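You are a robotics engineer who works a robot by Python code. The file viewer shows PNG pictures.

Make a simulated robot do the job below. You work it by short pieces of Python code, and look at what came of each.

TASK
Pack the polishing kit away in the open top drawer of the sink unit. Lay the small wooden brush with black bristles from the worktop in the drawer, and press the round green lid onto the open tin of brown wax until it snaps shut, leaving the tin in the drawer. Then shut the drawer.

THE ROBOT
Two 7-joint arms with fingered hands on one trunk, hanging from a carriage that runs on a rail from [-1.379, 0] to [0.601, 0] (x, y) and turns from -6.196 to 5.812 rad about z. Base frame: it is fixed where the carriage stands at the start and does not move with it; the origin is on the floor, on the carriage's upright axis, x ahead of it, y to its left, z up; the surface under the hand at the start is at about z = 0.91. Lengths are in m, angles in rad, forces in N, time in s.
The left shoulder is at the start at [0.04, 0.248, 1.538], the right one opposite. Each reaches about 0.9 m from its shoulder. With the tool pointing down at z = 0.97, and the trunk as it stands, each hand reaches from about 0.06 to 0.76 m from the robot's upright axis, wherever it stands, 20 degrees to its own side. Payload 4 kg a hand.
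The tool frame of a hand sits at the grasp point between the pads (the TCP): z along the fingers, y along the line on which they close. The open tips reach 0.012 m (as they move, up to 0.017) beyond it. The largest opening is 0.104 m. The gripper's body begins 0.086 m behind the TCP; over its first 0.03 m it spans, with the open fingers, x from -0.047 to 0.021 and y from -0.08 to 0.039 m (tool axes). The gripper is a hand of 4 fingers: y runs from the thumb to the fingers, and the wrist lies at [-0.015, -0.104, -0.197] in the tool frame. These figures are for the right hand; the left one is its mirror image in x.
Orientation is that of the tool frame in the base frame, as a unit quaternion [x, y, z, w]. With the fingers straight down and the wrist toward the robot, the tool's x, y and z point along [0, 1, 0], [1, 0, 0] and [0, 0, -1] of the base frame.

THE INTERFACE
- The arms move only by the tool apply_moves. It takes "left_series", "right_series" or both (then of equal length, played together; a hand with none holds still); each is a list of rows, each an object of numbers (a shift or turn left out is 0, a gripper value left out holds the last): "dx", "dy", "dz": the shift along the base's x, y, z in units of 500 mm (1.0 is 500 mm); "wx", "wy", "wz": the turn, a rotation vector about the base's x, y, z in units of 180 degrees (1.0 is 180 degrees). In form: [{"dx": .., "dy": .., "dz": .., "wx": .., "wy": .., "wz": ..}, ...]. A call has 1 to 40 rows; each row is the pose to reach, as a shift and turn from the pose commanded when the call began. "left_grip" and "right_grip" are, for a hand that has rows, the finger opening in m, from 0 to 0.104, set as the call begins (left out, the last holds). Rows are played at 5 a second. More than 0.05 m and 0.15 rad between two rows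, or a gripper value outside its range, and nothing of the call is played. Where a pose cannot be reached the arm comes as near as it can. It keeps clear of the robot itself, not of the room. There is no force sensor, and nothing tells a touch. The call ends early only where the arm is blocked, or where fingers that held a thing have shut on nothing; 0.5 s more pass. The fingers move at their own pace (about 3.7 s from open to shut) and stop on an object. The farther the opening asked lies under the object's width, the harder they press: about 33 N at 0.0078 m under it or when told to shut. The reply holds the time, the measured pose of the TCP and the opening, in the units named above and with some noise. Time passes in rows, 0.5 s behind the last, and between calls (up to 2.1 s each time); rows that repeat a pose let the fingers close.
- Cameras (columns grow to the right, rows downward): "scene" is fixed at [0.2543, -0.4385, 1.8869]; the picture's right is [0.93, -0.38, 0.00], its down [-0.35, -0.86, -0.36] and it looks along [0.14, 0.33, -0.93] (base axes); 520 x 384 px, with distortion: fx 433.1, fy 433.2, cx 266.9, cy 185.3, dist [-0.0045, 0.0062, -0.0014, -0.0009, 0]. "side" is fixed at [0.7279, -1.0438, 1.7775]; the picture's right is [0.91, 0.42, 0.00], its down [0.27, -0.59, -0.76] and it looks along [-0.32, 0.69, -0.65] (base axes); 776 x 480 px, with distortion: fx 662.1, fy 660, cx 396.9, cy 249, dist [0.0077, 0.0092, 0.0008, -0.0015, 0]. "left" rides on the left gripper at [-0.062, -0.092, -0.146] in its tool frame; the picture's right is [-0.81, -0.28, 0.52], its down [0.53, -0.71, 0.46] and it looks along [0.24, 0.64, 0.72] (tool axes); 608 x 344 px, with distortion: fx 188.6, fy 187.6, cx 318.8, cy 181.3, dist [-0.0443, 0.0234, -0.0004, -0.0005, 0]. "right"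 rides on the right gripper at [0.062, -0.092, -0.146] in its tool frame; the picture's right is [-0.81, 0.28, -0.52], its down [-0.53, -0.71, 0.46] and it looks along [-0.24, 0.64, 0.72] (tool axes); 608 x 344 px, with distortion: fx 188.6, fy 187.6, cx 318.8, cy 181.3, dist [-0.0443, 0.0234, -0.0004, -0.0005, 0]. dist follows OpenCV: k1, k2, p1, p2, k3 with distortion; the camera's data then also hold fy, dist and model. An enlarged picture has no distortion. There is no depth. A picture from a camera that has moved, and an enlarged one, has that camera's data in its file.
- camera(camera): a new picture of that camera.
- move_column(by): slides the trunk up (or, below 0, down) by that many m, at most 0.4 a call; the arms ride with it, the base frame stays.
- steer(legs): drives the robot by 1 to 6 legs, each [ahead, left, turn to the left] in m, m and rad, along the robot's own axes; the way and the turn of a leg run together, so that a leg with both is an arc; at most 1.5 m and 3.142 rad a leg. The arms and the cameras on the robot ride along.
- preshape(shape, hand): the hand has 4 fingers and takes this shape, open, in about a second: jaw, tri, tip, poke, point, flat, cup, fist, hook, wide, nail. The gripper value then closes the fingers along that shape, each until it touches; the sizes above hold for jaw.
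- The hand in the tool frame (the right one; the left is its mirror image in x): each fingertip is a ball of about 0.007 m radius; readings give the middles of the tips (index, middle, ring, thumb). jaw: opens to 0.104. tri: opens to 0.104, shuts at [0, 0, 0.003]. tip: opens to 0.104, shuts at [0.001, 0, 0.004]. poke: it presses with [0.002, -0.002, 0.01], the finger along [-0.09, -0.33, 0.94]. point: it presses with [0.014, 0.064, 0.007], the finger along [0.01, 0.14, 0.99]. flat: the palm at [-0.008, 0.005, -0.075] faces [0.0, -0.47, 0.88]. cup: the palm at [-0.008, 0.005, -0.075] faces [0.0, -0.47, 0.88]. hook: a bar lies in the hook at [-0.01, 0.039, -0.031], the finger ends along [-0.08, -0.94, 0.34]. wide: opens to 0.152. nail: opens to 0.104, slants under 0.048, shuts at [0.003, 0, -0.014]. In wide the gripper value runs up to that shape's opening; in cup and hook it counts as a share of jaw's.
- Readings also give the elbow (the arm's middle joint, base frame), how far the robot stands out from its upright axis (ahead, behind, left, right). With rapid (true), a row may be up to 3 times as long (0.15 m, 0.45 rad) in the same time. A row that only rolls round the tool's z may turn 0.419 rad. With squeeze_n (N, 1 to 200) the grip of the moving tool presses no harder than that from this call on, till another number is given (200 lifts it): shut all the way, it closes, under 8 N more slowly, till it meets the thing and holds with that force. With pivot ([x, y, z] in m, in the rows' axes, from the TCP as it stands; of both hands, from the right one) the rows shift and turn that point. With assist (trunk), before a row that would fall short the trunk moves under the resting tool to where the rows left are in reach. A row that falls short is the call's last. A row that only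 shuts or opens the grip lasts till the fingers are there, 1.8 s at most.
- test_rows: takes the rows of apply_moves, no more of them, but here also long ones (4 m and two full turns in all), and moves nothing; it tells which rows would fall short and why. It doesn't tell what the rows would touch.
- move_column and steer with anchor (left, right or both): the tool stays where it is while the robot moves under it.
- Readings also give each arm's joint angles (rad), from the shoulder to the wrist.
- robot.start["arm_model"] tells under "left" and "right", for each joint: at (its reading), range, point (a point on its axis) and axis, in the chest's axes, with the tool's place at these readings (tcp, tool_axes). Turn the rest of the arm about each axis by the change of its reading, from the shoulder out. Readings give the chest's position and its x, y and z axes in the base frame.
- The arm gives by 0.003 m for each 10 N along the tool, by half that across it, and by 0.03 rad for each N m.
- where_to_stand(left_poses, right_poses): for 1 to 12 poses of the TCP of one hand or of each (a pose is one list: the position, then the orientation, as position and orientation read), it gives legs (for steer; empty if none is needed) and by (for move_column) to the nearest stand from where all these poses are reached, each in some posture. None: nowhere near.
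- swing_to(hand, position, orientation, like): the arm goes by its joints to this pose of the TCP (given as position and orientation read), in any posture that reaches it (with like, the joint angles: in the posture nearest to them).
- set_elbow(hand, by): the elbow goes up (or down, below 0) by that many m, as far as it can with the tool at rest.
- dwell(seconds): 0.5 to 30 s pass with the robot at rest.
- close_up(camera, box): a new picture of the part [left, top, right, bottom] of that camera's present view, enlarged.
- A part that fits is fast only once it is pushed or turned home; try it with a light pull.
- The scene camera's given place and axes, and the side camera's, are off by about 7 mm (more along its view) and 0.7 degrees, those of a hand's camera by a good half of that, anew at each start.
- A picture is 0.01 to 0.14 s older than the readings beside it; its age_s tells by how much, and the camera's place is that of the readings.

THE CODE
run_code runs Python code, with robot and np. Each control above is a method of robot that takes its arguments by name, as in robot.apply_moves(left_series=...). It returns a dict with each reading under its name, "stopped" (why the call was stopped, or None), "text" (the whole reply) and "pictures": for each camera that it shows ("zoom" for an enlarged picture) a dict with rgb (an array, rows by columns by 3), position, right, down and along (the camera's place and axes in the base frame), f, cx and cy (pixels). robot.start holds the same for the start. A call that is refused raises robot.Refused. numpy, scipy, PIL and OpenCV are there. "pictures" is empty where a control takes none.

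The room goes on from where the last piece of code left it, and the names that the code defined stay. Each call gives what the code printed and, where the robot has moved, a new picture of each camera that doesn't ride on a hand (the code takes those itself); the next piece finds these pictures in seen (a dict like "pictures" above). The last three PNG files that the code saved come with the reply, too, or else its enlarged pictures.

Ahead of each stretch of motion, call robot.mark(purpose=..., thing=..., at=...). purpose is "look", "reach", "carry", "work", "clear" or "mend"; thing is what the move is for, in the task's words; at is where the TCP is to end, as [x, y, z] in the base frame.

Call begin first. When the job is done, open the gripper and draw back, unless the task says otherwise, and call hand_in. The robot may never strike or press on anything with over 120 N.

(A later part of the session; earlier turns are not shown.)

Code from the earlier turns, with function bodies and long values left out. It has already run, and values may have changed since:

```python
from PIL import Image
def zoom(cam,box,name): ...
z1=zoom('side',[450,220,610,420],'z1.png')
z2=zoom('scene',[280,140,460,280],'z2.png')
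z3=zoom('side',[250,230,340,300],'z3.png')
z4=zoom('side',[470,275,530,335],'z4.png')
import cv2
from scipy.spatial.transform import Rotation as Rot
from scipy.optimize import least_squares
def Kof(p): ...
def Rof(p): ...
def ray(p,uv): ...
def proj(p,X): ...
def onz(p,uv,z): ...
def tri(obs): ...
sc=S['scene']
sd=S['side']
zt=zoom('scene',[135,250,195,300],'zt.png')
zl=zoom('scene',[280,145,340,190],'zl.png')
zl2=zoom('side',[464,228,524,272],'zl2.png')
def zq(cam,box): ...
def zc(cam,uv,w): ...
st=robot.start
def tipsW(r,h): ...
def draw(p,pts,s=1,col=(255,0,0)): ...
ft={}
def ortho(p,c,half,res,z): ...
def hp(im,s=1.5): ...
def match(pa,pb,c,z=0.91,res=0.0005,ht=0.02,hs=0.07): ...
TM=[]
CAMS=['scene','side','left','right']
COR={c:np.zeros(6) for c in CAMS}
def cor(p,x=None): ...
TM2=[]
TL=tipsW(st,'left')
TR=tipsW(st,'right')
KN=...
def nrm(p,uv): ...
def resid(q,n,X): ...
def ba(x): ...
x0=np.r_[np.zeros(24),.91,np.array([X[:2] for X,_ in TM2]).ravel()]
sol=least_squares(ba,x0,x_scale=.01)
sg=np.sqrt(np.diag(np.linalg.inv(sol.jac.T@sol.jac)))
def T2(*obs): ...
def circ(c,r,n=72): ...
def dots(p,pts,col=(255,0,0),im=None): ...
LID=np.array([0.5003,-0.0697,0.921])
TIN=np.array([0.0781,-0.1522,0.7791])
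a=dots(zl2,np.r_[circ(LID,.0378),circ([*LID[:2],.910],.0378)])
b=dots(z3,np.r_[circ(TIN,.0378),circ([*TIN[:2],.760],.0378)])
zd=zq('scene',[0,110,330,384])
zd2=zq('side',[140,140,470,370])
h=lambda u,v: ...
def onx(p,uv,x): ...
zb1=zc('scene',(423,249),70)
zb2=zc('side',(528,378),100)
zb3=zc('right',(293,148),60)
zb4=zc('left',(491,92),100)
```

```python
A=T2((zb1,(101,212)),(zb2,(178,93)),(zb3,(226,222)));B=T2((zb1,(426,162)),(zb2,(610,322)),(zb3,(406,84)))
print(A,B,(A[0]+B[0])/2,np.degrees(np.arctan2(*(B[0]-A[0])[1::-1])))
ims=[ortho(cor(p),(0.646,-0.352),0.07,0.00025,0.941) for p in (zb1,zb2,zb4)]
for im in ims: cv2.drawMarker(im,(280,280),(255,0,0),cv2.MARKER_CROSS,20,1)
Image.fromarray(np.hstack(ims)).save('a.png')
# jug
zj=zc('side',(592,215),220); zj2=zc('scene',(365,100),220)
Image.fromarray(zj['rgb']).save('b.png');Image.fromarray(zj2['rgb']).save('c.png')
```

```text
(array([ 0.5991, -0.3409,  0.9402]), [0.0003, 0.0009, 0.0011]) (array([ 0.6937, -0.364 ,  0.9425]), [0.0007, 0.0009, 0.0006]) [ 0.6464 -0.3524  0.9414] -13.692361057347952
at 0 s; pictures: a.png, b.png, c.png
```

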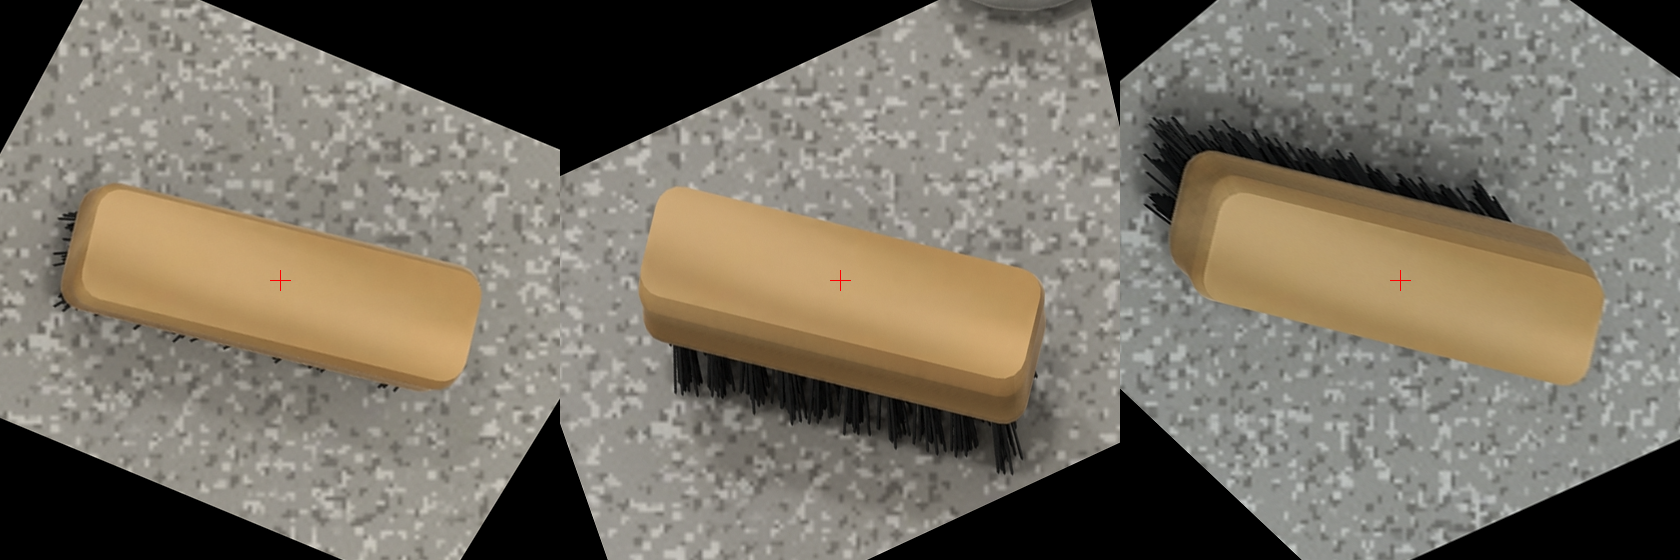

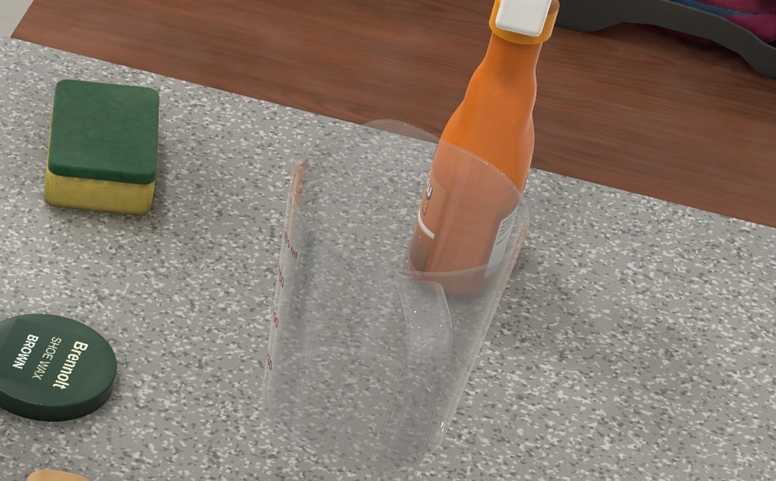

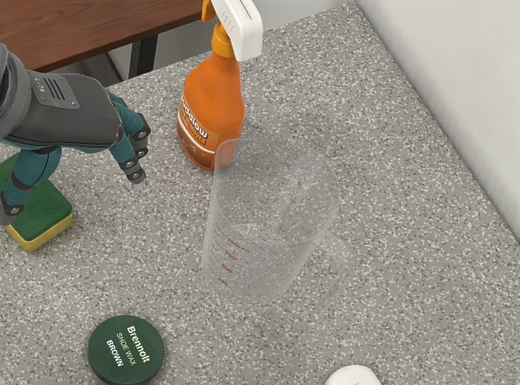

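```python
print('jug bottom',onz(cor(zj2),(247,262),.91),'jug top',T2((zj2,(272,195)),(zj,(415,200))))
print('other brush',onz(cor(z2),(192,148),.935),onz(cor(z2),(252,240),.935),'soap',onz(cor(z2),(392,182),.93),'sponge',onz(cor(zj2),(25,250),.91))
R0=Rot.from_quat([2**-.5,2**-.5,0,0])
def ori(yaw,lean_y=0,lean_x=0):
    return Rot.from_euler('z',yaw,degrees=True)*R0*Rot.from_euler('y',lean_y,degrees=True)*Rot.from_euler('x',lean_x,degrees=True)
def pose(p,R): return [float(a) for a in np.r_[p,R.as_quat()]]
BR=np.array([0.6464,-0.3524,0.936])
for ly in [0,-8]:
    print(ly,ori(76.3,ly).as_matrix()[:,2],robot.where_to_stand(right_poses=[pose(BR,ori(76.3,ly))],left_poses=[pose([.5,-.07,.923],ori(-45))])['text'])
AM=st['arm_model']
def fk(h,q):
    m=AM[h];R=np.eye(3);t=np.zeros(3);pts=[]
    for i in range(7):
        a=np.array(m['axis'][i]);a=a/np.linalg.norm(a);p=np.array(m['point'][i]);pts.append(R@p+t)
        Ri=Rot.from_rotvec(a*(q[i]-m['at'][i])).as_matrix();t=t+R@(p-Ri@p);R=R@Ri
    return R@np.array(m['tcp'])+t,Rot.from_matrix(R@np.array(m['tool_axes']).T),np.array(pts)
def ik(h,p,R,chest,q0):
    rg=np.array(AM[h]['range'])
    def f(q):
        t,Rq,_=fk(h,q);return np.r_[(t+chest-p)*100,(Rq*R.inv()).as_rotvec()*30,(q-q0)*.05]
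    s=least_squares(f,np.clip(q0,rg[:,0]+.02,rg[:,1]-.02),bounds=(rg[:,0]+.01,rg[:,1]-.01));return s.x,round(np.linalg.norm(s.fun[:6])/100,4),fk(h,s.x)[2][3]+chest
qr=np.array(st['right_joint angles']);ql=np.array(st['left_joint angles'])
for ch in [(0,0,1.378),(0,0,1.338),(0.06,0,1.40),(0.15,0,1.538)]:
    for ly in [0,-8]: print(ch,ly,ik('right',BR,ori(76.3,ly),np.array(ch),qr))
    print('  lid',ik('left',np.array([.5,-.07,.923]),ori(-45),np.array(ch),ql))
ch=np.array([-.32,0,1.378])
for y in [-30,-45,-70]: print('tin',y,ik('left',np.array([.078,-.152,.78]),ori(y),ch,ql))
for y in [0,76]: print('lay',y,ik('right',np.array([.23,-.17,.786]),ori(y),ch,qr))
```

```text
jug bottom [ 0.6644 -0.0224  0.91  ] jug top (array([ 0.6631, -0.024 ,  1.0509]), [0.0048, 0.0048])
other brush [ 0.5464 -0.1724  0.935 ] [ 0.556  -0.2632  0.935 ] soap [ 0.6883 -0.2624  0.93  ] sponge [0.4514 0.0828 0.91  ]
0 [ 0.  0. -1.] legs: [[0.15, 0.0, 0.0]]
by: -0.2
-8 [ 0.1352 -0.033  -0.9903] legs: [[0.0751, 0.0, 0.0]]
by: -0.3
(0, 0, 1.378) 0 (array([ 1.0206,  0.2847,  0.211 ,  0.3006,  0.6111, -1.4529, -1.7891]), np.float64(0.0001), array([ 0.3196, -0.3456,  1.2418]))
(0, 0, 1.378) -8 (array([ 0.7583,  0.2995,  0.1045,  0.7454,  0.7979, -1.4651, -1.7133]), np.float64(0.0), array([ 0.2747, -0.3471,  1.1746]))
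  lid (array([ 0.4679,  0.1656, -0.8973,  1.5435,  0.3971, -1.0711,  0.1126]), np.float64(0.0), array([0.2032, 0.278 , 1.0975]))
(0, 0, 1.338) 0 (array([ 0.9148,  0.2987,  0.1193,  0.5968,  0.728 , -1.5926, -1.6462]), np.float64(0.0), array([ 0.3035, -0.3472,  1.1737]))
(0, 0, 1.338) -8 (array([ 0.7434,  0.3238,  0.0768,  0.878 ,  0.8326, -1.5436, -1.6213]), np.float64(0.0), array([ 0.2702, -0.3537,  1.1328]))
  lid (array([ 0.4855,  0.1611, -0.8631,  1.6274,  0.406 , -1.1761,  0.1176]), np.float64(0.0), array([0.2089, 0.2772, 1.0608]))
(0.06, 0, 1.4) 0 (array([ 0.6075,  0.3332,  0.0898,  0.9093,  0.8634, -1.5829, -1.6017]), np.float64(0.0), array([ 0.2996, -0.357 ,  1.1665]))
(0.06, 0, 1.4) -8 (array([ 0.4822,  0.3554,  0.078 ,  1.093 ,  0.9214, -1.492 , -1.6152]), np.float64(0.0), array([ 0.2678, -0.3634,  1.1454]))
  lid (array([ 0.3749,  0.2463, -0.9885,  1.685 ,  0.3047, -1.0547,  0.2384]), np.float64(0.0), array([0.2332, 0.3024, 1.1076]))
(0.15, 0, 1.538) 0 (array([ 0.3513,  0.3061,  0.1375,  0.8812,  0.9015, -1.3894, -1.7967]), np.float64(0.0), array([ 0.3246, -0.35  ,  1.2592]))
(0.15, 0, 1.538) -8 (array([ 0.23  ,  0.3148,  0.1294,  1.0423,  0.9624, -1.291 , -1.8333]), np.float64(0.0), array([ 0.2897, -0.3525,  1.2458]))
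  lid (array([ 0.2416,  0.2774, -1.1933,  1.4919,  0.0489, -0.7364,  0.4747]), np.float64(0.0), array([0.2775, 0.3095, 1.2301]))
tin -30 (array([ 0.2785, -0.0457, -1.1138,  1.2151, -0.1845, -0.855 ,  0.7245]), np.float64(0.0), array([-0.1782,  0.2058,  1.0714]))
tin -45 (array([ 0.3445,  0.0098, -1.1535,  1.2217,  0.0822, -0.7557,  0.4014]), np.float64(0.0), array([-0.1586,  0.2233,  1.0766]))
tin -70 (array([ 0.4093,  0.0133, -1.1144,  1.1456,  0.5959, -0.7191, -0.3512]), np.float64(0.0), array([-0.1383,  0.2249,  1.0855]))
lay 0 (array([ 0.0975, -0.1303, -0.0179,  1.3338, -0.1699, -0.7908,  0.0674]), np.float64(0.0), array([-0.2181, -0.2056,  1.0609]))
lay 76 (array([ 0.4398,  0.0611, -0.0286,  0.8872,  0.7382, -1.2401, -1.5398]), np.float64(0.0), array([-0.1143, -0.2672,  1.098 ]))
at 0 s; pictures: scene, side
```

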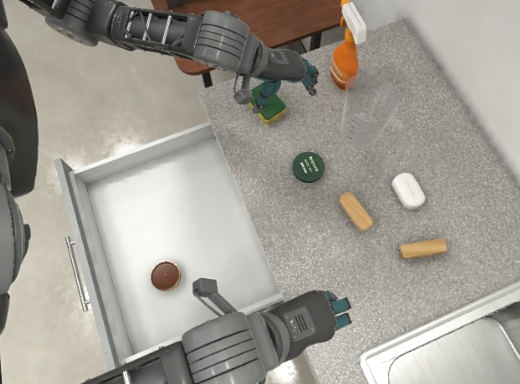

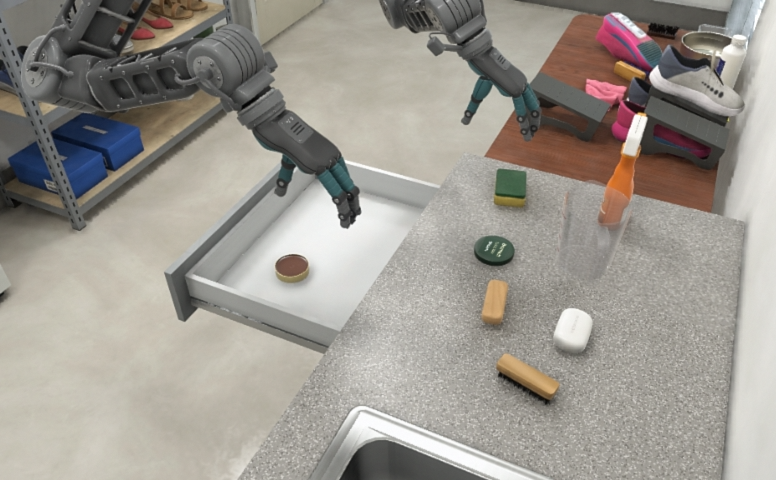

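```python
from scipy.special import comb
CMD={h:[np.array(st[h+'_position']),Rot.from_quat(st[h+'_orientation'])] for h in ['left','right']}
LAST=st
def show(r,keys=('position','orientation','finger_gap','fingertips','joint angles','elbow'),hs=('left','right')):
    print('t',r.get('t'),'stopped',r['stopped'],'base',r.get('robot x, y, heading'),'chest',r.get('chest position'))
    for h in hs:
        print(h,{k:np.round(r[h+'_'+k],4).tolist() for k in keys if h+'_'+k in r})
        print('   meas-cmd mm',(np.array(r[h+'_position'])-CMD[h][0])*1000,'deg',np.degrees((Rot.from_quat(r[h+'_orientation'])*CMD[h][1].inv()).as_rotvec()))
def sync(r,hs=('left','right')):
    global LAST; LAST=r
    for h in hs: CMD[h]=[np.array(r[h+'_position']),Rot.from_quat(r[h+'_orientation'])]
def ease(t): t=np.clip(t,0,1); return .5-.5*np.cos(np.pi*t)
def path(h,ctrl,R1=None,n=10,rs=(0,1),start=None):
    p0,Ra=CMD[h] if start is None else start
    P=np.array([p0]+[np.array(c,float) for c in ctrl]);k=len(P)-1
    u=np.linspace(0,1,400);C=sum(comb(k,i)*(u**i*(1-u)**(k-i))[:,None]*P[i] for i in range(k+1))
    L=np.r_[0,np.cumsum(np.linalg.norm(np.diff(C,axis=0),axis=1))]+u*1e-9
    rv=np.zeros(3) if R1 is None else (R1*Ra.inv()).as_rotvec();out=[]
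    for i in range(1,n+1):
        s=ease(i/n)*L[-1]
        out.append((np.array([np.interp(s,L,C[:,j]) for j in range(3)]),Rot.from_rotvec(rv*ease((i/n-rs[0])/(rs[1]-rs[0])))*Ra))
    return out
def torows(h,ps):
    p0,Ra=CMD[h];rows=[]
    for p,R in ps:
        d=(p-p0)/.5;w=(R*Ra.inv()).as_rotvec()/np.pi
        rows.append(dict(zip(['dx','dy','dz','wx','wy','wz'],map(float,np.r_[d,w]))))
    return rows
def steps(h,ps):
    a=[tuple(CMD[h])]+ps
    return round(max(np.linalg.norm(a[i+1][0]-a[i][0]) for i in range(len(ps))),4),round(max((a[i+1][1]*a[i][1].inv()).magnitude() for i in range(len(ps))),3)
def test(left=None,right=None):
    kw={h+'_series':torows(h,ps) for h,ps in(('left',left),('right',right)) if ps}
    print([steps(h,ps) for h,ps in(('left',left),('right',right)) if ps],robot.test_rows(**kw)['text'])
def go(left=None,right=None,**kw):
    global LAST
    hs=[(h,ps) for h,ps in(('left',left),('right',right)) if ps]
    r=robot.apply_moves(**{h+'_series':torows(h,ps) for h,ps in hs},**kw);LAST=r
    for h,ps in hs: CMD[h]=[ps[-1][0].copy(),ps[-1][1]]
    show(r,hs=[h for h,_ in hs])
    if r['stopped']: print(r['text'])
    return r
robot.mark(purpose='reach',thing='small wooden brush with black bristles',at=[0.646,-0.352,0.936])
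r=robot.move_column(by=-0.18);show(r);sync(r)
RB=ori(76.3,-5)
pr=path('right',[[.50,-.37,1.04],[.635,-.352,1.02],[.643,-.3515,.975]],RB,16,rs=(0,.95))
test(right=pr+path('right',[BR],RB,4,start=pr[-1]))
```

```text
t 2.8 stopped None base [0.0005, 0.0018, -0.001] chest [-0.0001, 0.0006, 1.3576]
left {'position': [0.4595, -0.006, 0.969], 'orientation': [0.707, 0.707, 0.0, 0.0], 'finger_gap': 0.1034, 'fingertips': [[-0.0061, 0.0577, 0.0029], [0.0112, 0.059, 0.0035], [0.0278, 0.0602, -0.0002], [0.0002, -0.0591, 0.0021]], 'joint angles': [0.284, 0.148, -0.84, 1.916, -0.171, -1.566, 0.838], 'elbow': [0.153, 0.2737, 1.0523]}
   meas-cmd mm [   0.9   -0.3 -177.4] deg [0. 0. 0.]
right {'position': [0.3137, -0.3983, 1.0227], 'orientation': [0.707, 0.707, 0.0, 0.0], 'finger_gap': 0.1038, 'fingertips': [[0.0063, 0.0581, 0.0032], [-0.0111, 0.0595, 0.0045], [-0.028, 0.0591, -0.0006], [0.0005, -0.0588, 0.0023]], 'joint angles': [-0.679, 0.372, 0.609, 2.499, 0.709, -1.302, -0.03], 'elbow': [-0.1259, -0.3842, 1.1114]}
   meas-cmd mm [   0.8   -1.9 -179.2] deg [0. 0. 0.]
[(np.float64(0.0341), 0.138)] every row is in reach
right fingertips at the last pose, as now bent (base frame): [[0.654, -0.293, 0.931], [0.67, -0.296, 0.932], [0.687, -0.3, 0.937], [0.632, -0.408, 0.933]]
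at 3 s; pictures: scene, side
```

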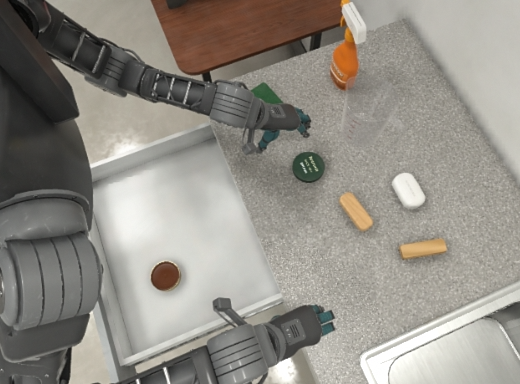

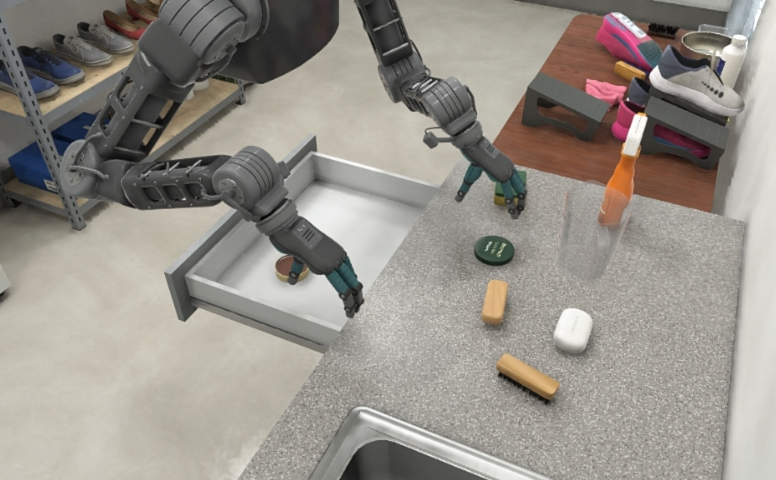

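```python
for h in CMD: CMD[h]=[np.array(AM[h]['tcp'])+[0,0,1.358],R0]
BR=np.array([0.6440,-0.3518,0.9435])
robot.mark(purpose='reach',thing='small wooden brush with black bristles',at=BR.tolist())
pr=path('right',[[.52,-.37,1.04],[.645,-.352,1.05],[.642,-.3513,1.0],BR],RB,20,rs=(0,.76))
print(steps('right',pr));print(np.array([p for p,_ in pr])[10:])
r=go(right=pr,right_grip=0.058)
print(tipsW(r,'right'))
pa=zc('side',(528,365),140);pb=zc('right',(310,225),200)
Image.fromarray(dots(pa,tipsW(r,'right'))).save('a.png');Image.fromarray(dots(pb,np.r_[tipsW(r,'right'),[A[0],B[0]]])).save('b.png')
```

```text
(np.float64(0.0306), 0.138)
[[ 0.5368 -0.3669  1.0339]
 [ 0.5663 -0.3628  1.0315]
 [ 0.5939 -0.3589  1.0261]
 [ 0.6176 -0.3554  1.0157]
 [ 0.6338 -0.353   0.9993]
 [ 0.6409 -0.352   0.9807]
 [ 0.643  -0.3517  0.9648]
 [ 0.6437 -0.3517  0.9531]
 [ 0.6439 -0.3518  0.9459]
 [ 0.644  -0.3518  0.9435]]
t 7.0 stopped None base [0.0005, 0.0018, -0.001] chest [-0.0001, 0.0006, 1.3574]
right {'position': [0.6441, -0.351, 0.9443], 'orientation': [0.117, 0.992, -0.003, 0.043], 'finger_gap': 0.0581, 'fingertips': [[0.0056, 0.036, 0.0047], [-0.0108, 0.0361, 0.0039], [-0.0264, 0.0367, 0.0002], [-0.0014, -0.037, 0.0037]], 'joint angles': [0.824, 0.497, -0.374, 0.763, 1.251, -1.4, -1.557], 'elbow': [0.272, -0.3938, 1.1819]}
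   meas-cmd mm [0.1 0.8 0.8] deg [0.2439 0.0066 0.2571]
[[ 0.6474 -0.3148  0.9393]
 [ 0.6633 -0.3185  0.9415]
 [ 0.6782 -0.3214  0.9465]
 [ 0.6372 -0.3874  0.9406]]
at 7 s; pictures: scene, side, a.png, b.png
```

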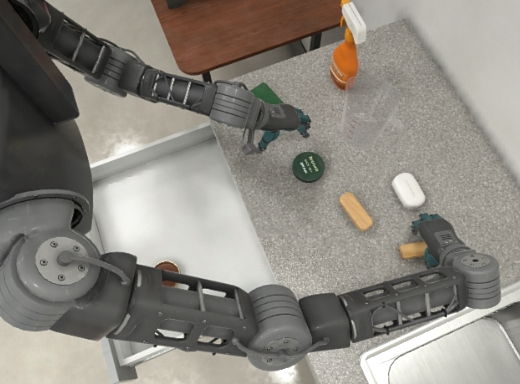

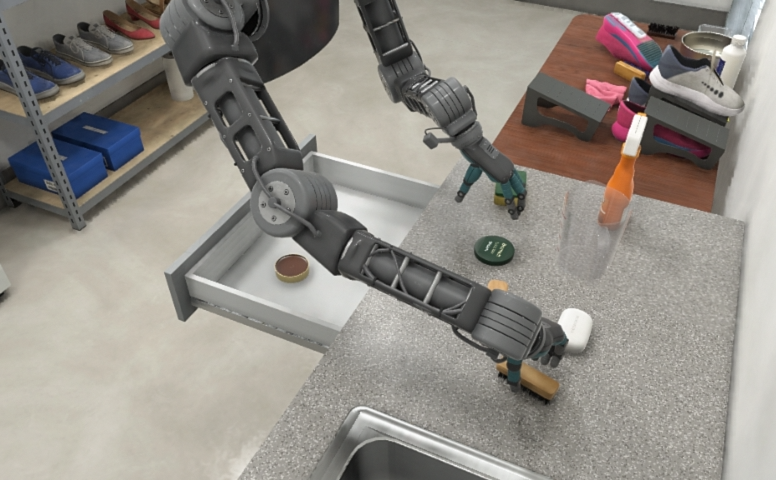

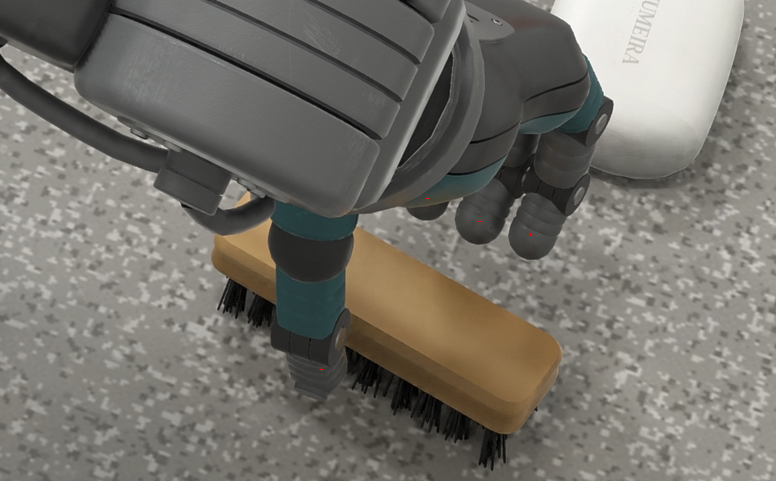

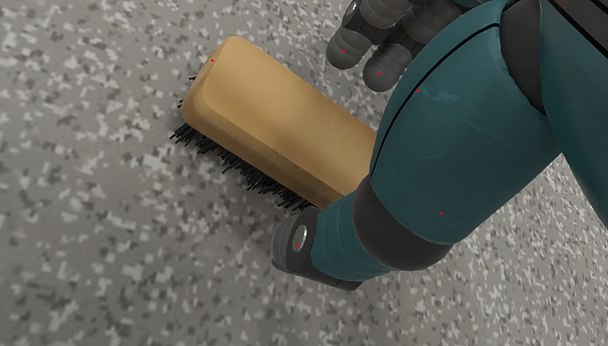

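```python
RB2=ori(76.3,-2.5);BR=np.array([0.6440,-0.3520,0.9365])
robot.mark(purpose='reach',thing='small wooden brush with black bristles',at=BR.tolist())
pr=path('right',[BR],RB2,3)
r=go(right=pr+[pr[-1]]*3,right_grip=0.0,squeeze_n=14)
print(tipsW(r,'right'))
pa=zc('side',(528,365),140);pb=zc('right',(310,225),200)
Image.fromarray(dots(pa,tipsW(r,'right'))).save('a.png');Image.fromarray(dots(pb,np.r_[tipsW(r,'right'),[A[0],B[0]]])).save('b.png')
```

```text
t 8.7 stopped None base [0.0005, 0.0018, -0.001] chest [-0.0001, 0.0006, 1.3574]
right {'position': [0.6427, -0.3509, 0.9368], 'orientation': [0.117, 0.993, 0.0, 0.02], 'finger_gap': 0.0244, 'fingertips': [[0.0058, 0.0172, 0.0052], [-0.011, 0.0177, 0.0042], [-0.0281, 0.0171, 0.0013], [0.0002, -0.0249, 0.0022]], 'joint angles': [0.874, 0.469, -0.386, 0.654, 1.246, -1.419, -1.585], 'elbow': [0.2839, -0.386, 1.1935]}
   meas-cmd mm [-1.3  1.1  0.3] deg [0.3132 0.1548 0.2661]
[[ 0.6413 -0.3328  0.9315]
 [ 0.6577 -0.3363  0.9331]
 [ 0.674  -0.3408  0.9367]
 [ 0.6368 -0.3751  0.9345]]
at 9 s; pictures: scene, side, a.png, b.png
```

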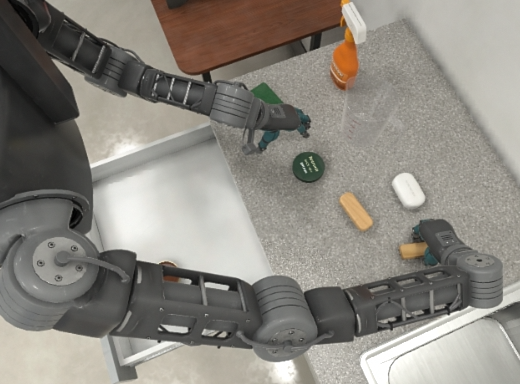

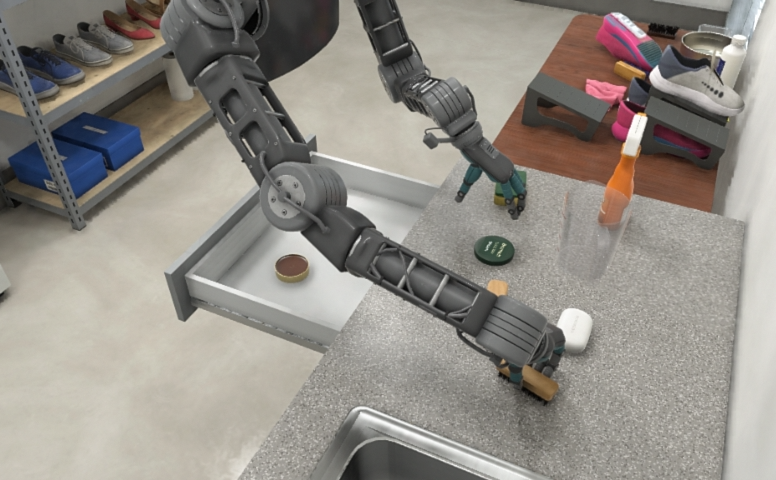

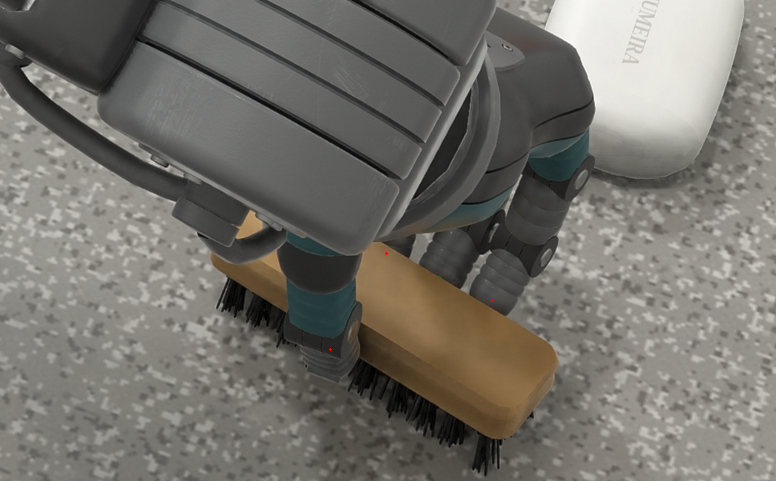

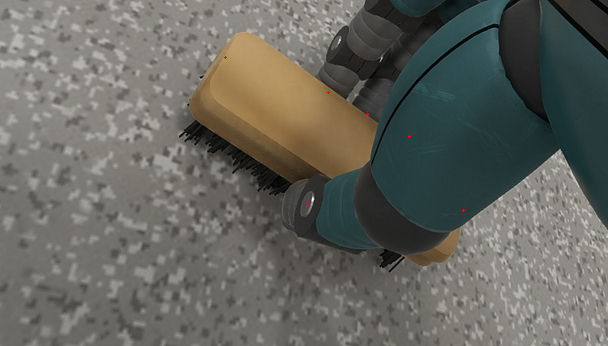

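```python
PB=np.array([0.222,-0.17,0.7870]);RP=ori(0,-2.5)
pr=path('right',[[.64,-.352,1.07],[.33,-.30,1.03],[.19,-.17,1.08],[.222,-.17,.92],PB],RP,28,rs=(0.1,.72))
print(np.array([p for p,_ in pr]));test(right=pr)
q=np.array(r['right_joint angles'])
for p,R in pr[3::4]:
    q,e,el=ik('right',p,R,np.array([0,0,1.358]),q);print(q,e,el)
```

```text
[[ 0.6439 -0.352   0.9386]
 [ 0.6432 -0.3519  0.945 ]
 [ 0.6407 -0.3515  0.9553]
 [ 0.6344 -0.3504  0.9684]
 [ 0.6227 -0.3481  0.9825]
 [ 0.6053 -0.3443  0.9956]
 [ 0.5831 -0.339   1.0068]
 [ 0.557  -0.3322  1.0161]
 [ 0.5278 -0.3239  1.0234]
 [ 0.4963 -0.3141  1.0288]
 [ 0.463  -0.3029  1.0324]
 [ 0.4285 -0.2903  1.0341]
 [ 0.3934 -0.2764  1.0337]
 [ 0.3586 -0.2612  1.0306]
 [ 0.3246 -0.2449  1.0243]
 [ 0.2928 -0.228   1.0134]
 [ 0.2649 -0.2111  0.9965]
 [ 0.2435 -0.1961  0.9729]
 [ 0.2302 -0.1849  0.9445]
 [ 0.2237 -0.1777  0.9149]
 [ 0.2212 -0.1736  0.8868]
 [ 0.2207 -0.1715  0.8614]
 [ 0.221  -0.1705  0.8393]
 [ 0.2214 -0.1702  0.8208]
 [ 0.2218 -0.17    0.8061]
 [ 0.222  -0.17    0.7956]
 [ 0.222  -0.17    0.7891]
 [ 0.222  -0.17    0.787 ]]
[(np.float64(0.0382), 0.12)] right hand would fall short: row 14, 15, 16, 17, 18, 19, 20, 21, 22, 23 (row 14: joint 4 at its end (1 is at the shoulder); short by 0.005 m and 0.017 rad; another posture of the arm reaches the last pose; with assist the robot looks for a place from which the rows are in reach)
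right fingertips at the last pose, as now bent (base frame): [[0.239, -0.164, 0.782], [0.24, -0.181, 0.784], [0.239, -0.198, 0.787], [0.197, -0.17, 0.784]]
[ 0.8027  0.5298 -0.3636  0.8687  1.257  -1.4634 -1.448 ] 0.0 [ 0.2653 -0.4028  1.1803]
[ 0.4022  0.6759 -0.1564  1.5604  1.2059 -1.4337 -0.9122] 0.0 [ 0.1682 -0.4475  1.1342]
[-0.1276  0.5162  0.1558  2.2501  0.8051 -1.4755 -0.3367] 0.0 [ 0.0345 -0.4126  1.0766]
[-0.4527 -0.3914  0.1453  2.5033  0.0224 -1.4614 -0.5858] 0.0584 [-0.0646 -0.1286  1.0735]
[-1.1159 -0.3914 -0.1772  2.5033 -0.2    -0.7472 -0.2975] 0.0059 [-0.2142 -0.1195  1.2   ]
[-1.0033 -0.3593 -0.0785  2.2238 -0.1543 -0.5722 -0.2611] 0.0 [-0.1989 -0.1319  1.1694]
[-0.9458 -0.3451 -0.043   2.1089 -0.141  -0.5106 -0.2495] 0.0 [-0.1893 -0.1373  1.1547]
at 9 s; pictures: scene, side
```

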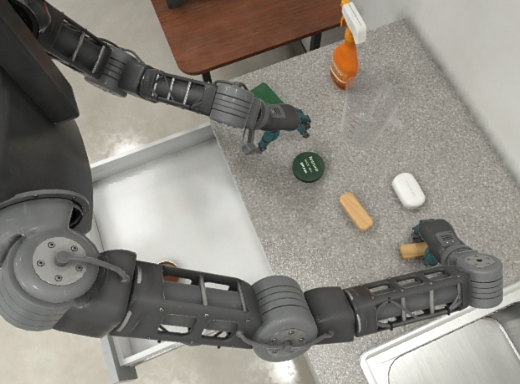

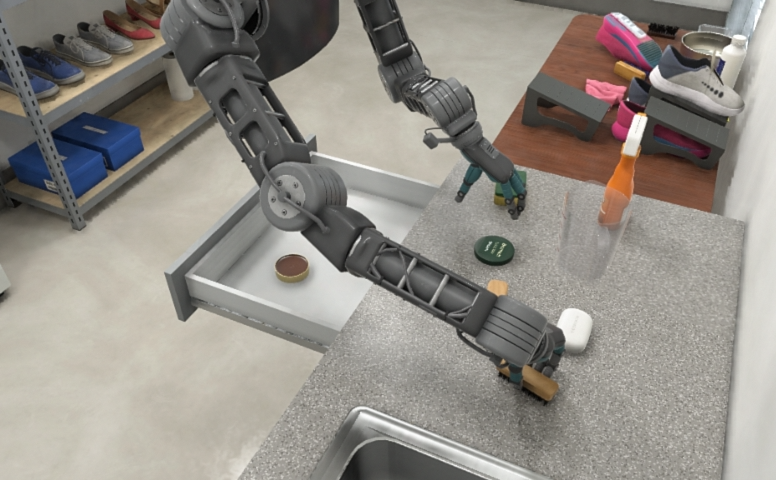

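```python
PB=np.array([0.232,-0.205,0.7870]);RP=RB2
pr=path('right',[[.64,-.352,1.04],[.33,-.33,.97],[.20,-.205,1.04],[.23,-.205,.92],PB],RP,26,rs=(0.1,.72))
print(np.array([p for p,_ in pr]));test(right=pr)
q=np.array(r['right_joint angles'])
for p,R in pr[1::3]:
    q,e,el=ik('right',p,R,np.array([0,0,1.358]),q);print(q,e,el)
```

```text
[[ 0.6438 -0.352   0.9388]
 [ 0.6426 -0.3519  0.9454]
 [ 0.6381 -0.3516  0.9555]
 [ 0.6276 -0.3505  0.9665]
 [ 0.6109 -0.3485  0.9761]
 [ 0.5893 -0.3454  0.9836]
 [ 0.5638 -0.3411  0.9891]
 [ 0.5352 -0.3355  0.9931]
 [ 0.504  -0.3286  0.9957]
 [ 0.4709 -0.3204  0.9971]
 [ 0.4365 -0.3107  0.9973]
 [ 0.4015 -0.2995  0.9962]
 [ 0.3664 -0.287   0.9936]
 [ 0.3321 -0.273   0.9888]
 [ 0.2996 -0.2578  0.9807]
 [ 0.2706 -0.2419  0.9674]
 [ 0.2482 -0.2271  0.9466]
 [ 0.2356 -0.2161  0.9195]
 [ 0.2308 -0.21    0.8911]
 [ 0.2298 -0.207   0.8649]
 [ 0.2302 -0.2057  0.8418]
 [ 0.2309 -0.2052  0.8225]
 [ 0.2315 -0.205   0.8071]
 [ 0.2318 -0.205   0.796 ]
 [ 0.232  -0.205   0.7893]
 [ 0.232  -0.205   0.787 ]]
[(np.float64(0.0374), 0.0)] every row is in reach
right fingertips at the last pose, as now bent (base frame): [[0.23, -0.187, 0.782], [0.247, -0.19, 0.784], [0.263, -0.195, 0.787], [0.226, -0.229, 0.784]]
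[ 0.8609  0.483  -0.3833  0.7038  1.2461 -1.4302 -1.5531] 0.0 [ 0.2806 -0.3888  1.1889]
[ 0.7051  0.584  -0.3357  1.0442  1.2839 -1.4899 -1.3829] 0.0 [ 0.2412 -0.4187  1.1664]
[ 0.4132  0.7146 -0.2185  1.4858  1.3459 -1.4984 -1.196 ] 0.0 [ 0.1677 -0.4558  1.1416]
[ 0.0283  0.7853 -0.0154  1.9005  1.3621 -1.4627 -1.0572] 0.0 [ 0.0772 -0.4773  1.1292]
[-0.3827  0.7191  0.1825  2.2521  1.2788 -1.4219 -0.997 ] 0.0 [-0.0217 -0.4662  1.1236]
[-0.6997  0.6128  0.1516  2.4202  1.0866 -1.2747 -1.0418] 0.0 [-0.106  -0.4387  1.1374]
[-0.7149  0.5376 -0.0113  2.2527  0.9613 -1.1169 -1.1711] 0.0 [-0.1196 -0.4141  1.1273]
[-0.6552  0.4949 -0.0858  2.0734  0.9537 -1.0325 -1.2778] 0.0 [-0.1104 -0.4001  1.1119]
[-0.6313  0.4804 -0.1076  2.0063  0.959  -1.0036 -1.3181] 0.0 [-0.106  -0.3953  1.1064]
at 9 s; pictures: scene, side
```

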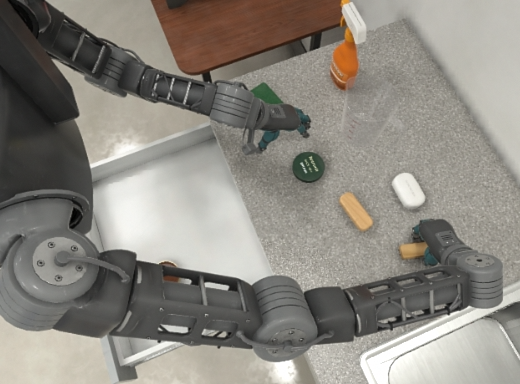

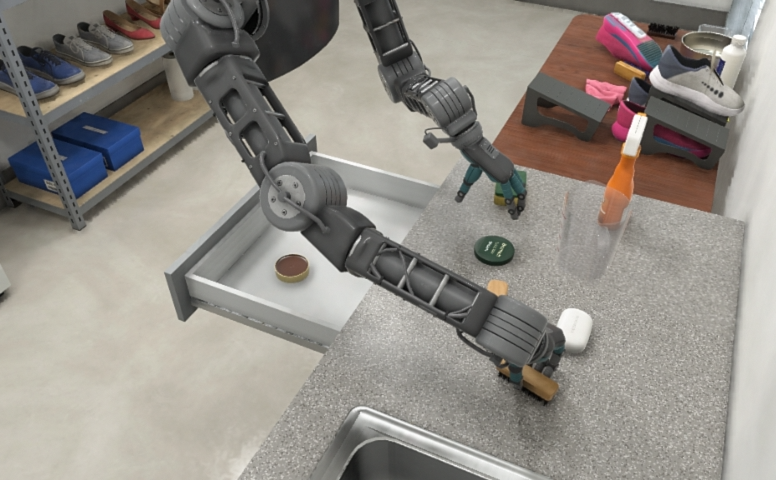

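```python
robot.mark(purpose='carry',thing='small wooden brush with black bristles',at=PB.tolist())
r=go(right=pr)
pa=zc('side',proj(cor(sd),PB)[0],200);pb=zc('right',(310,225),200);pc=robot.camera(camera='right')['pictures']['right'];pc['cam']='right'
Image.fromarray(dots(pa,tipsW(r,'right'))).save('a.png');Image.fromarray(dots(pb,tipsW(r,'right'))).save('b.png');Image.fromarray(dots(pc,circ(TIN,.037))).save('c.png')
```

```text
t 14.3 stopped None base [0.0005, 0.0018, -0.001] chest [-0.0001, 0.0005, 1.3575]
right {'position': [0.2324, -0.2057, 0.7876], 'orientation': [0.117, 0.993, -0.001, 0.02], 'finger_gap': 0.023, 'fingertips': [[0.0063, 0.016, 0.0046], [-0.011, 0.0177, 0.0042], [-0.0272, 0.016, -0.0003], [0.0002, -0.0235, 0.0034]], 'joint angles': [-0.614, 0.588, -0.178, 2.005, 0.997, -0.92, -1.253], 'elbow': [-0.0937, -0.4263, 1.1184]}
   meas-cmd mm [ 0.4 -0.7  0.6] deg [0.1994 0.1684 0.2636]
at 14 s; pictures: scene, side, a.png, b.png, c.png
```

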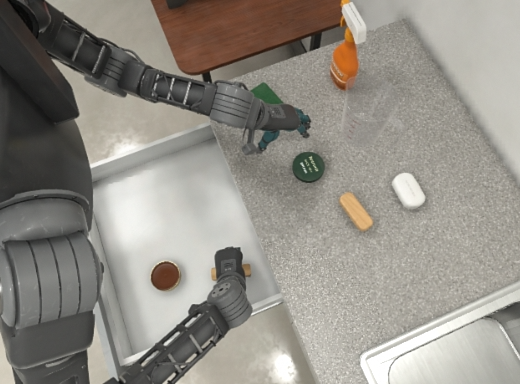

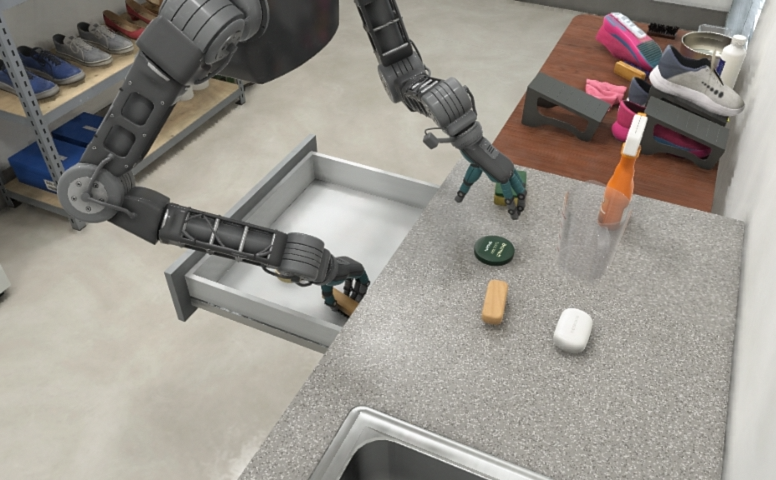

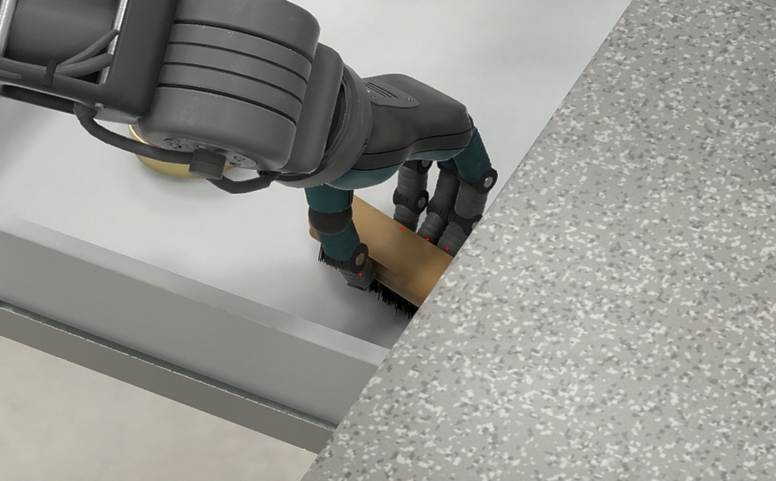

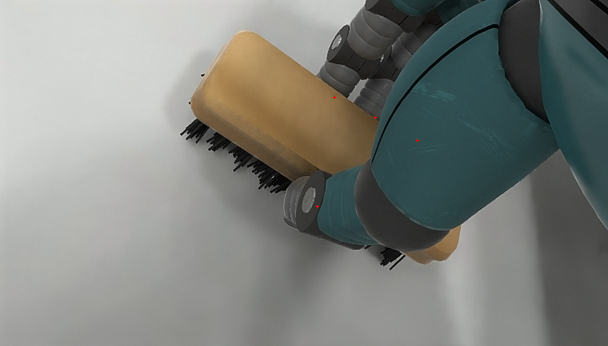

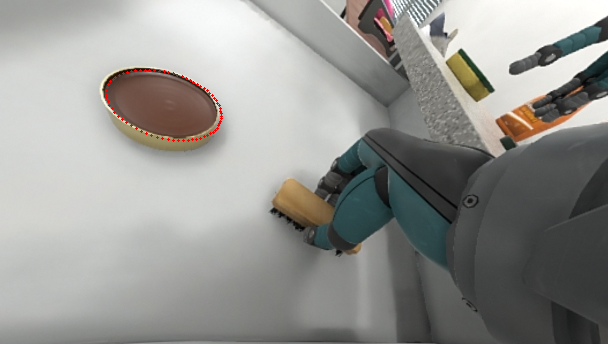

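```python
ztr=zc('right',(162,108),190)
PU=np.array([0.235,-0.27,0.93])
robot.mark(purpose='clear',thing='small wooden brush with black bristles',at=PU.tolist())
pr=[(PB,RP)]*3+path('right',[[.232,-.205,.87],[.233,-.22,.91],PU],RP,9)
r=go(right=pr,right_grip=0.052)
pa=zc('side',proj(cor(sd),PB)[0],200)
Image.fromarray(pa['rgb']).save('a.png');Image.fromarray(dots(ztr,circ(TIN,.037))).save('b.png')
robot.mark(purpose='reach',thing='round green lid',at=[0.500,-0.070,0.922])
r=robot.preshape(shape='tri',hand='left');show(r,hs=['left'])
```

```text
t 17.9 stopped None base [0.0005, 0.0018, -0.001] chest [-0.0001, 0.0005, 1.3574]
right {'position': [0.2365, -0.2704, 0.9294], 'orientation': [0.119, 0.993, -0.002, 0.022], 'finger_gap': 0.0517, 'fingertips': [[0.0052, 0.0333, 0.0039], [-0.0105, 0.0327, 0.0038], [-0.0274, 0.0328, 0.0004], [0.0002, -0.0344, 0.0026]], 'joint angles': [-0.86, 0.754, 0.272, 2.358, 1.255, -1.115, -1.154], 'elbow': [-0.1146, -0.478, 1.1875]}
   meas-cmd mm [ 1.5 -0.4 -0.6] deg [ 0.0633 -0.046   0.0342]
t 18.8 stopped None base [0.0005, 0.0018, -0.001] chest [-0.0001, 0.0006, 1.3574]
left {'position': [0.4592, -0.0059, 0.9676], 'orientation': [0.707, 0.707, 0.0, 0.0], 'finger_gap': 0.1019, 'fingertips': [[-0.0096, 0.0581, 0.0029], [0.0089, 0.059, 0.0041], [0.0245, -0.0073, -0.0507], [0.0002, -0.0591, 0.0021]], 'joint angles': [0.284, 0.148, -0.841, 1.915, -0.171, -1.564, 0.838], 'elbow': [0.1492, 0.2739, 1.0515]}
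   meas-cmd mm [-0.4  0.1  0.1] deg [0. 0. 0.]
at 19 s; pictures: scene, side, a.png, b.png
```

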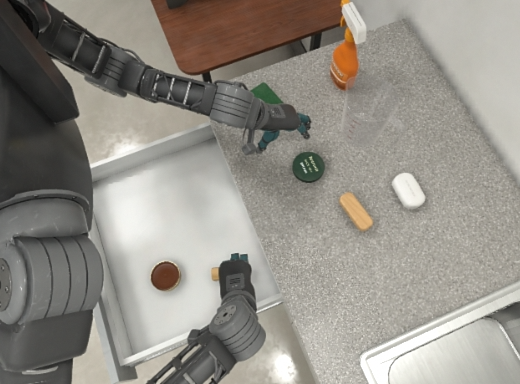

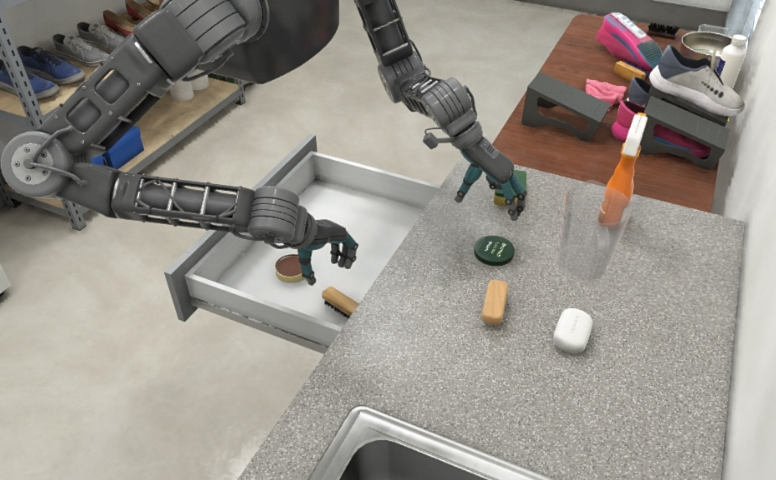

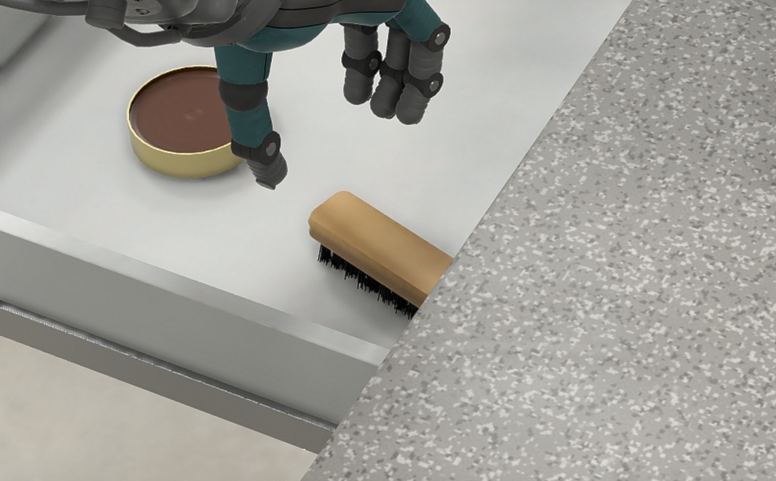

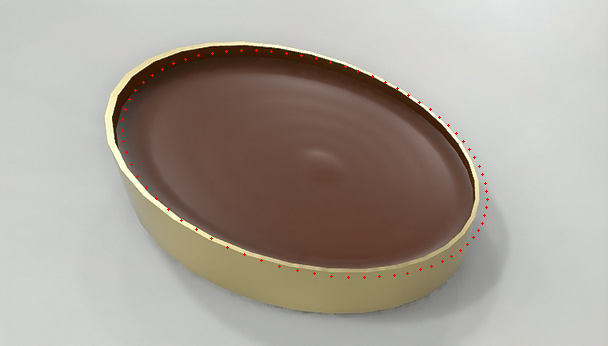

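```python
RL=ori(-45,0,-0.7)
print(RL.apply(np.array(r['left_fingertips'])))
PL=np.array([0.5003,-0.0697,0.9230])+RL.apply([0,0.001,0])
robot.mark(purpose='reach',thing='round green lid',at=PL.tolist())
pl=path('left',[[.49,-.055,.975],[PL[0],PL[1],.975],[PL[0],PL[1],.96],PL],RL,13,rs=(0,.7))
print(steps('left',pl),np.array([p for p,_ in pl]))
r=go(left=pl,left_grip=0.096)
print(tipsW(r,'left'))
def look(h,X,ws=(110,80,200)):
    global pa,pb,pc
    pa=zc('side',proj(cor(sd),X)[0],ws[0]);pb=zc('scene',proj(cor(sc),X)[0],ws[1])
    f=robot.camera(camera=h)['pictures'][h];f['cam']=h;pc=zc(h,proj(cor(f),X)[0],ws[2]);return pa,pb,pc
pts=np.r_[tipsW(r,'left'),circ([*LID[:2],.920],.039),circ([*LID[:2],.910],.039)]
L0=look('left',LID)
for p,n in zip(L0,'abc'): Image.fromarray(dots(p,pts)).save(n+'.png')
```

```text
[[ 0.0343 -0.0479 -0.0022]
 [ 0.048  -0.0355 -0.0034]
 [ 0.0117  0.0229  0.0506]
 [-0.0416  0.0419 -0.0028]]
(np.float64(0.0138), 0.135) [[ 0.4605 -0.0074  0.9677]
 [ 0.4631 -0.0116  0.9683]
 [ 0.4672 -0.0182  0.9693]
 [ 0.4727 -0.0269  0.9704]
 [ 0.4793 -0.0373  0.9714]
 [ 0.4866 -0.0486  0.9716]
 [ 0.494  -0.06    0.9691]
 [ 0.4992 -0.0677  0.9598]
 [ 0.5006 -0.0699  0.9479]
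 [ 0.501  -0.0703  0.9375]
 [ 0.501  -0.0704  0.9296]
 [ 0.501  -0.0704  0.9247]
 [ 0.501  -0.0704  0.923 ]]
t 21.8 stopped None base [0.0005, 0.0018, -0.001] chest [-0.0001, 0.0006, 1.3573]
left {'position': [0.5015, -0.071, 0.9225], 'orientation': [0.923, 0.384, 0.006, 0.006], 'finger_gap': 0.0967, 'fingertips': [[-0.0091, 0.0546, 0.004], [0.0094, 0.0552, 0.0035], [0.0248, -0.0067, -0.0551], [-0.0001, -0.056, 0.0034]], 'joint angles': [0.518, 0.206, -0.944, 1.593, 0.424, -1.086, 0.176], 'elbow': [0.2156, 0.2911, 1.0859]}
   meas-cmd mm [ 0.4929 -0.5929 -0.5122] deg [ 0.122  -0.4028  0.1803]
[[ 0.5339 -0.116   0.9193]
 [ 0.5473 -0.1033  0.9199]
 [ 0.5134 -0.0483  0.9776]
 [ 0.4618 -0.0316  0.9182]]
at 22 s; pictures: scene, side, a.png, b.png, c.png
```

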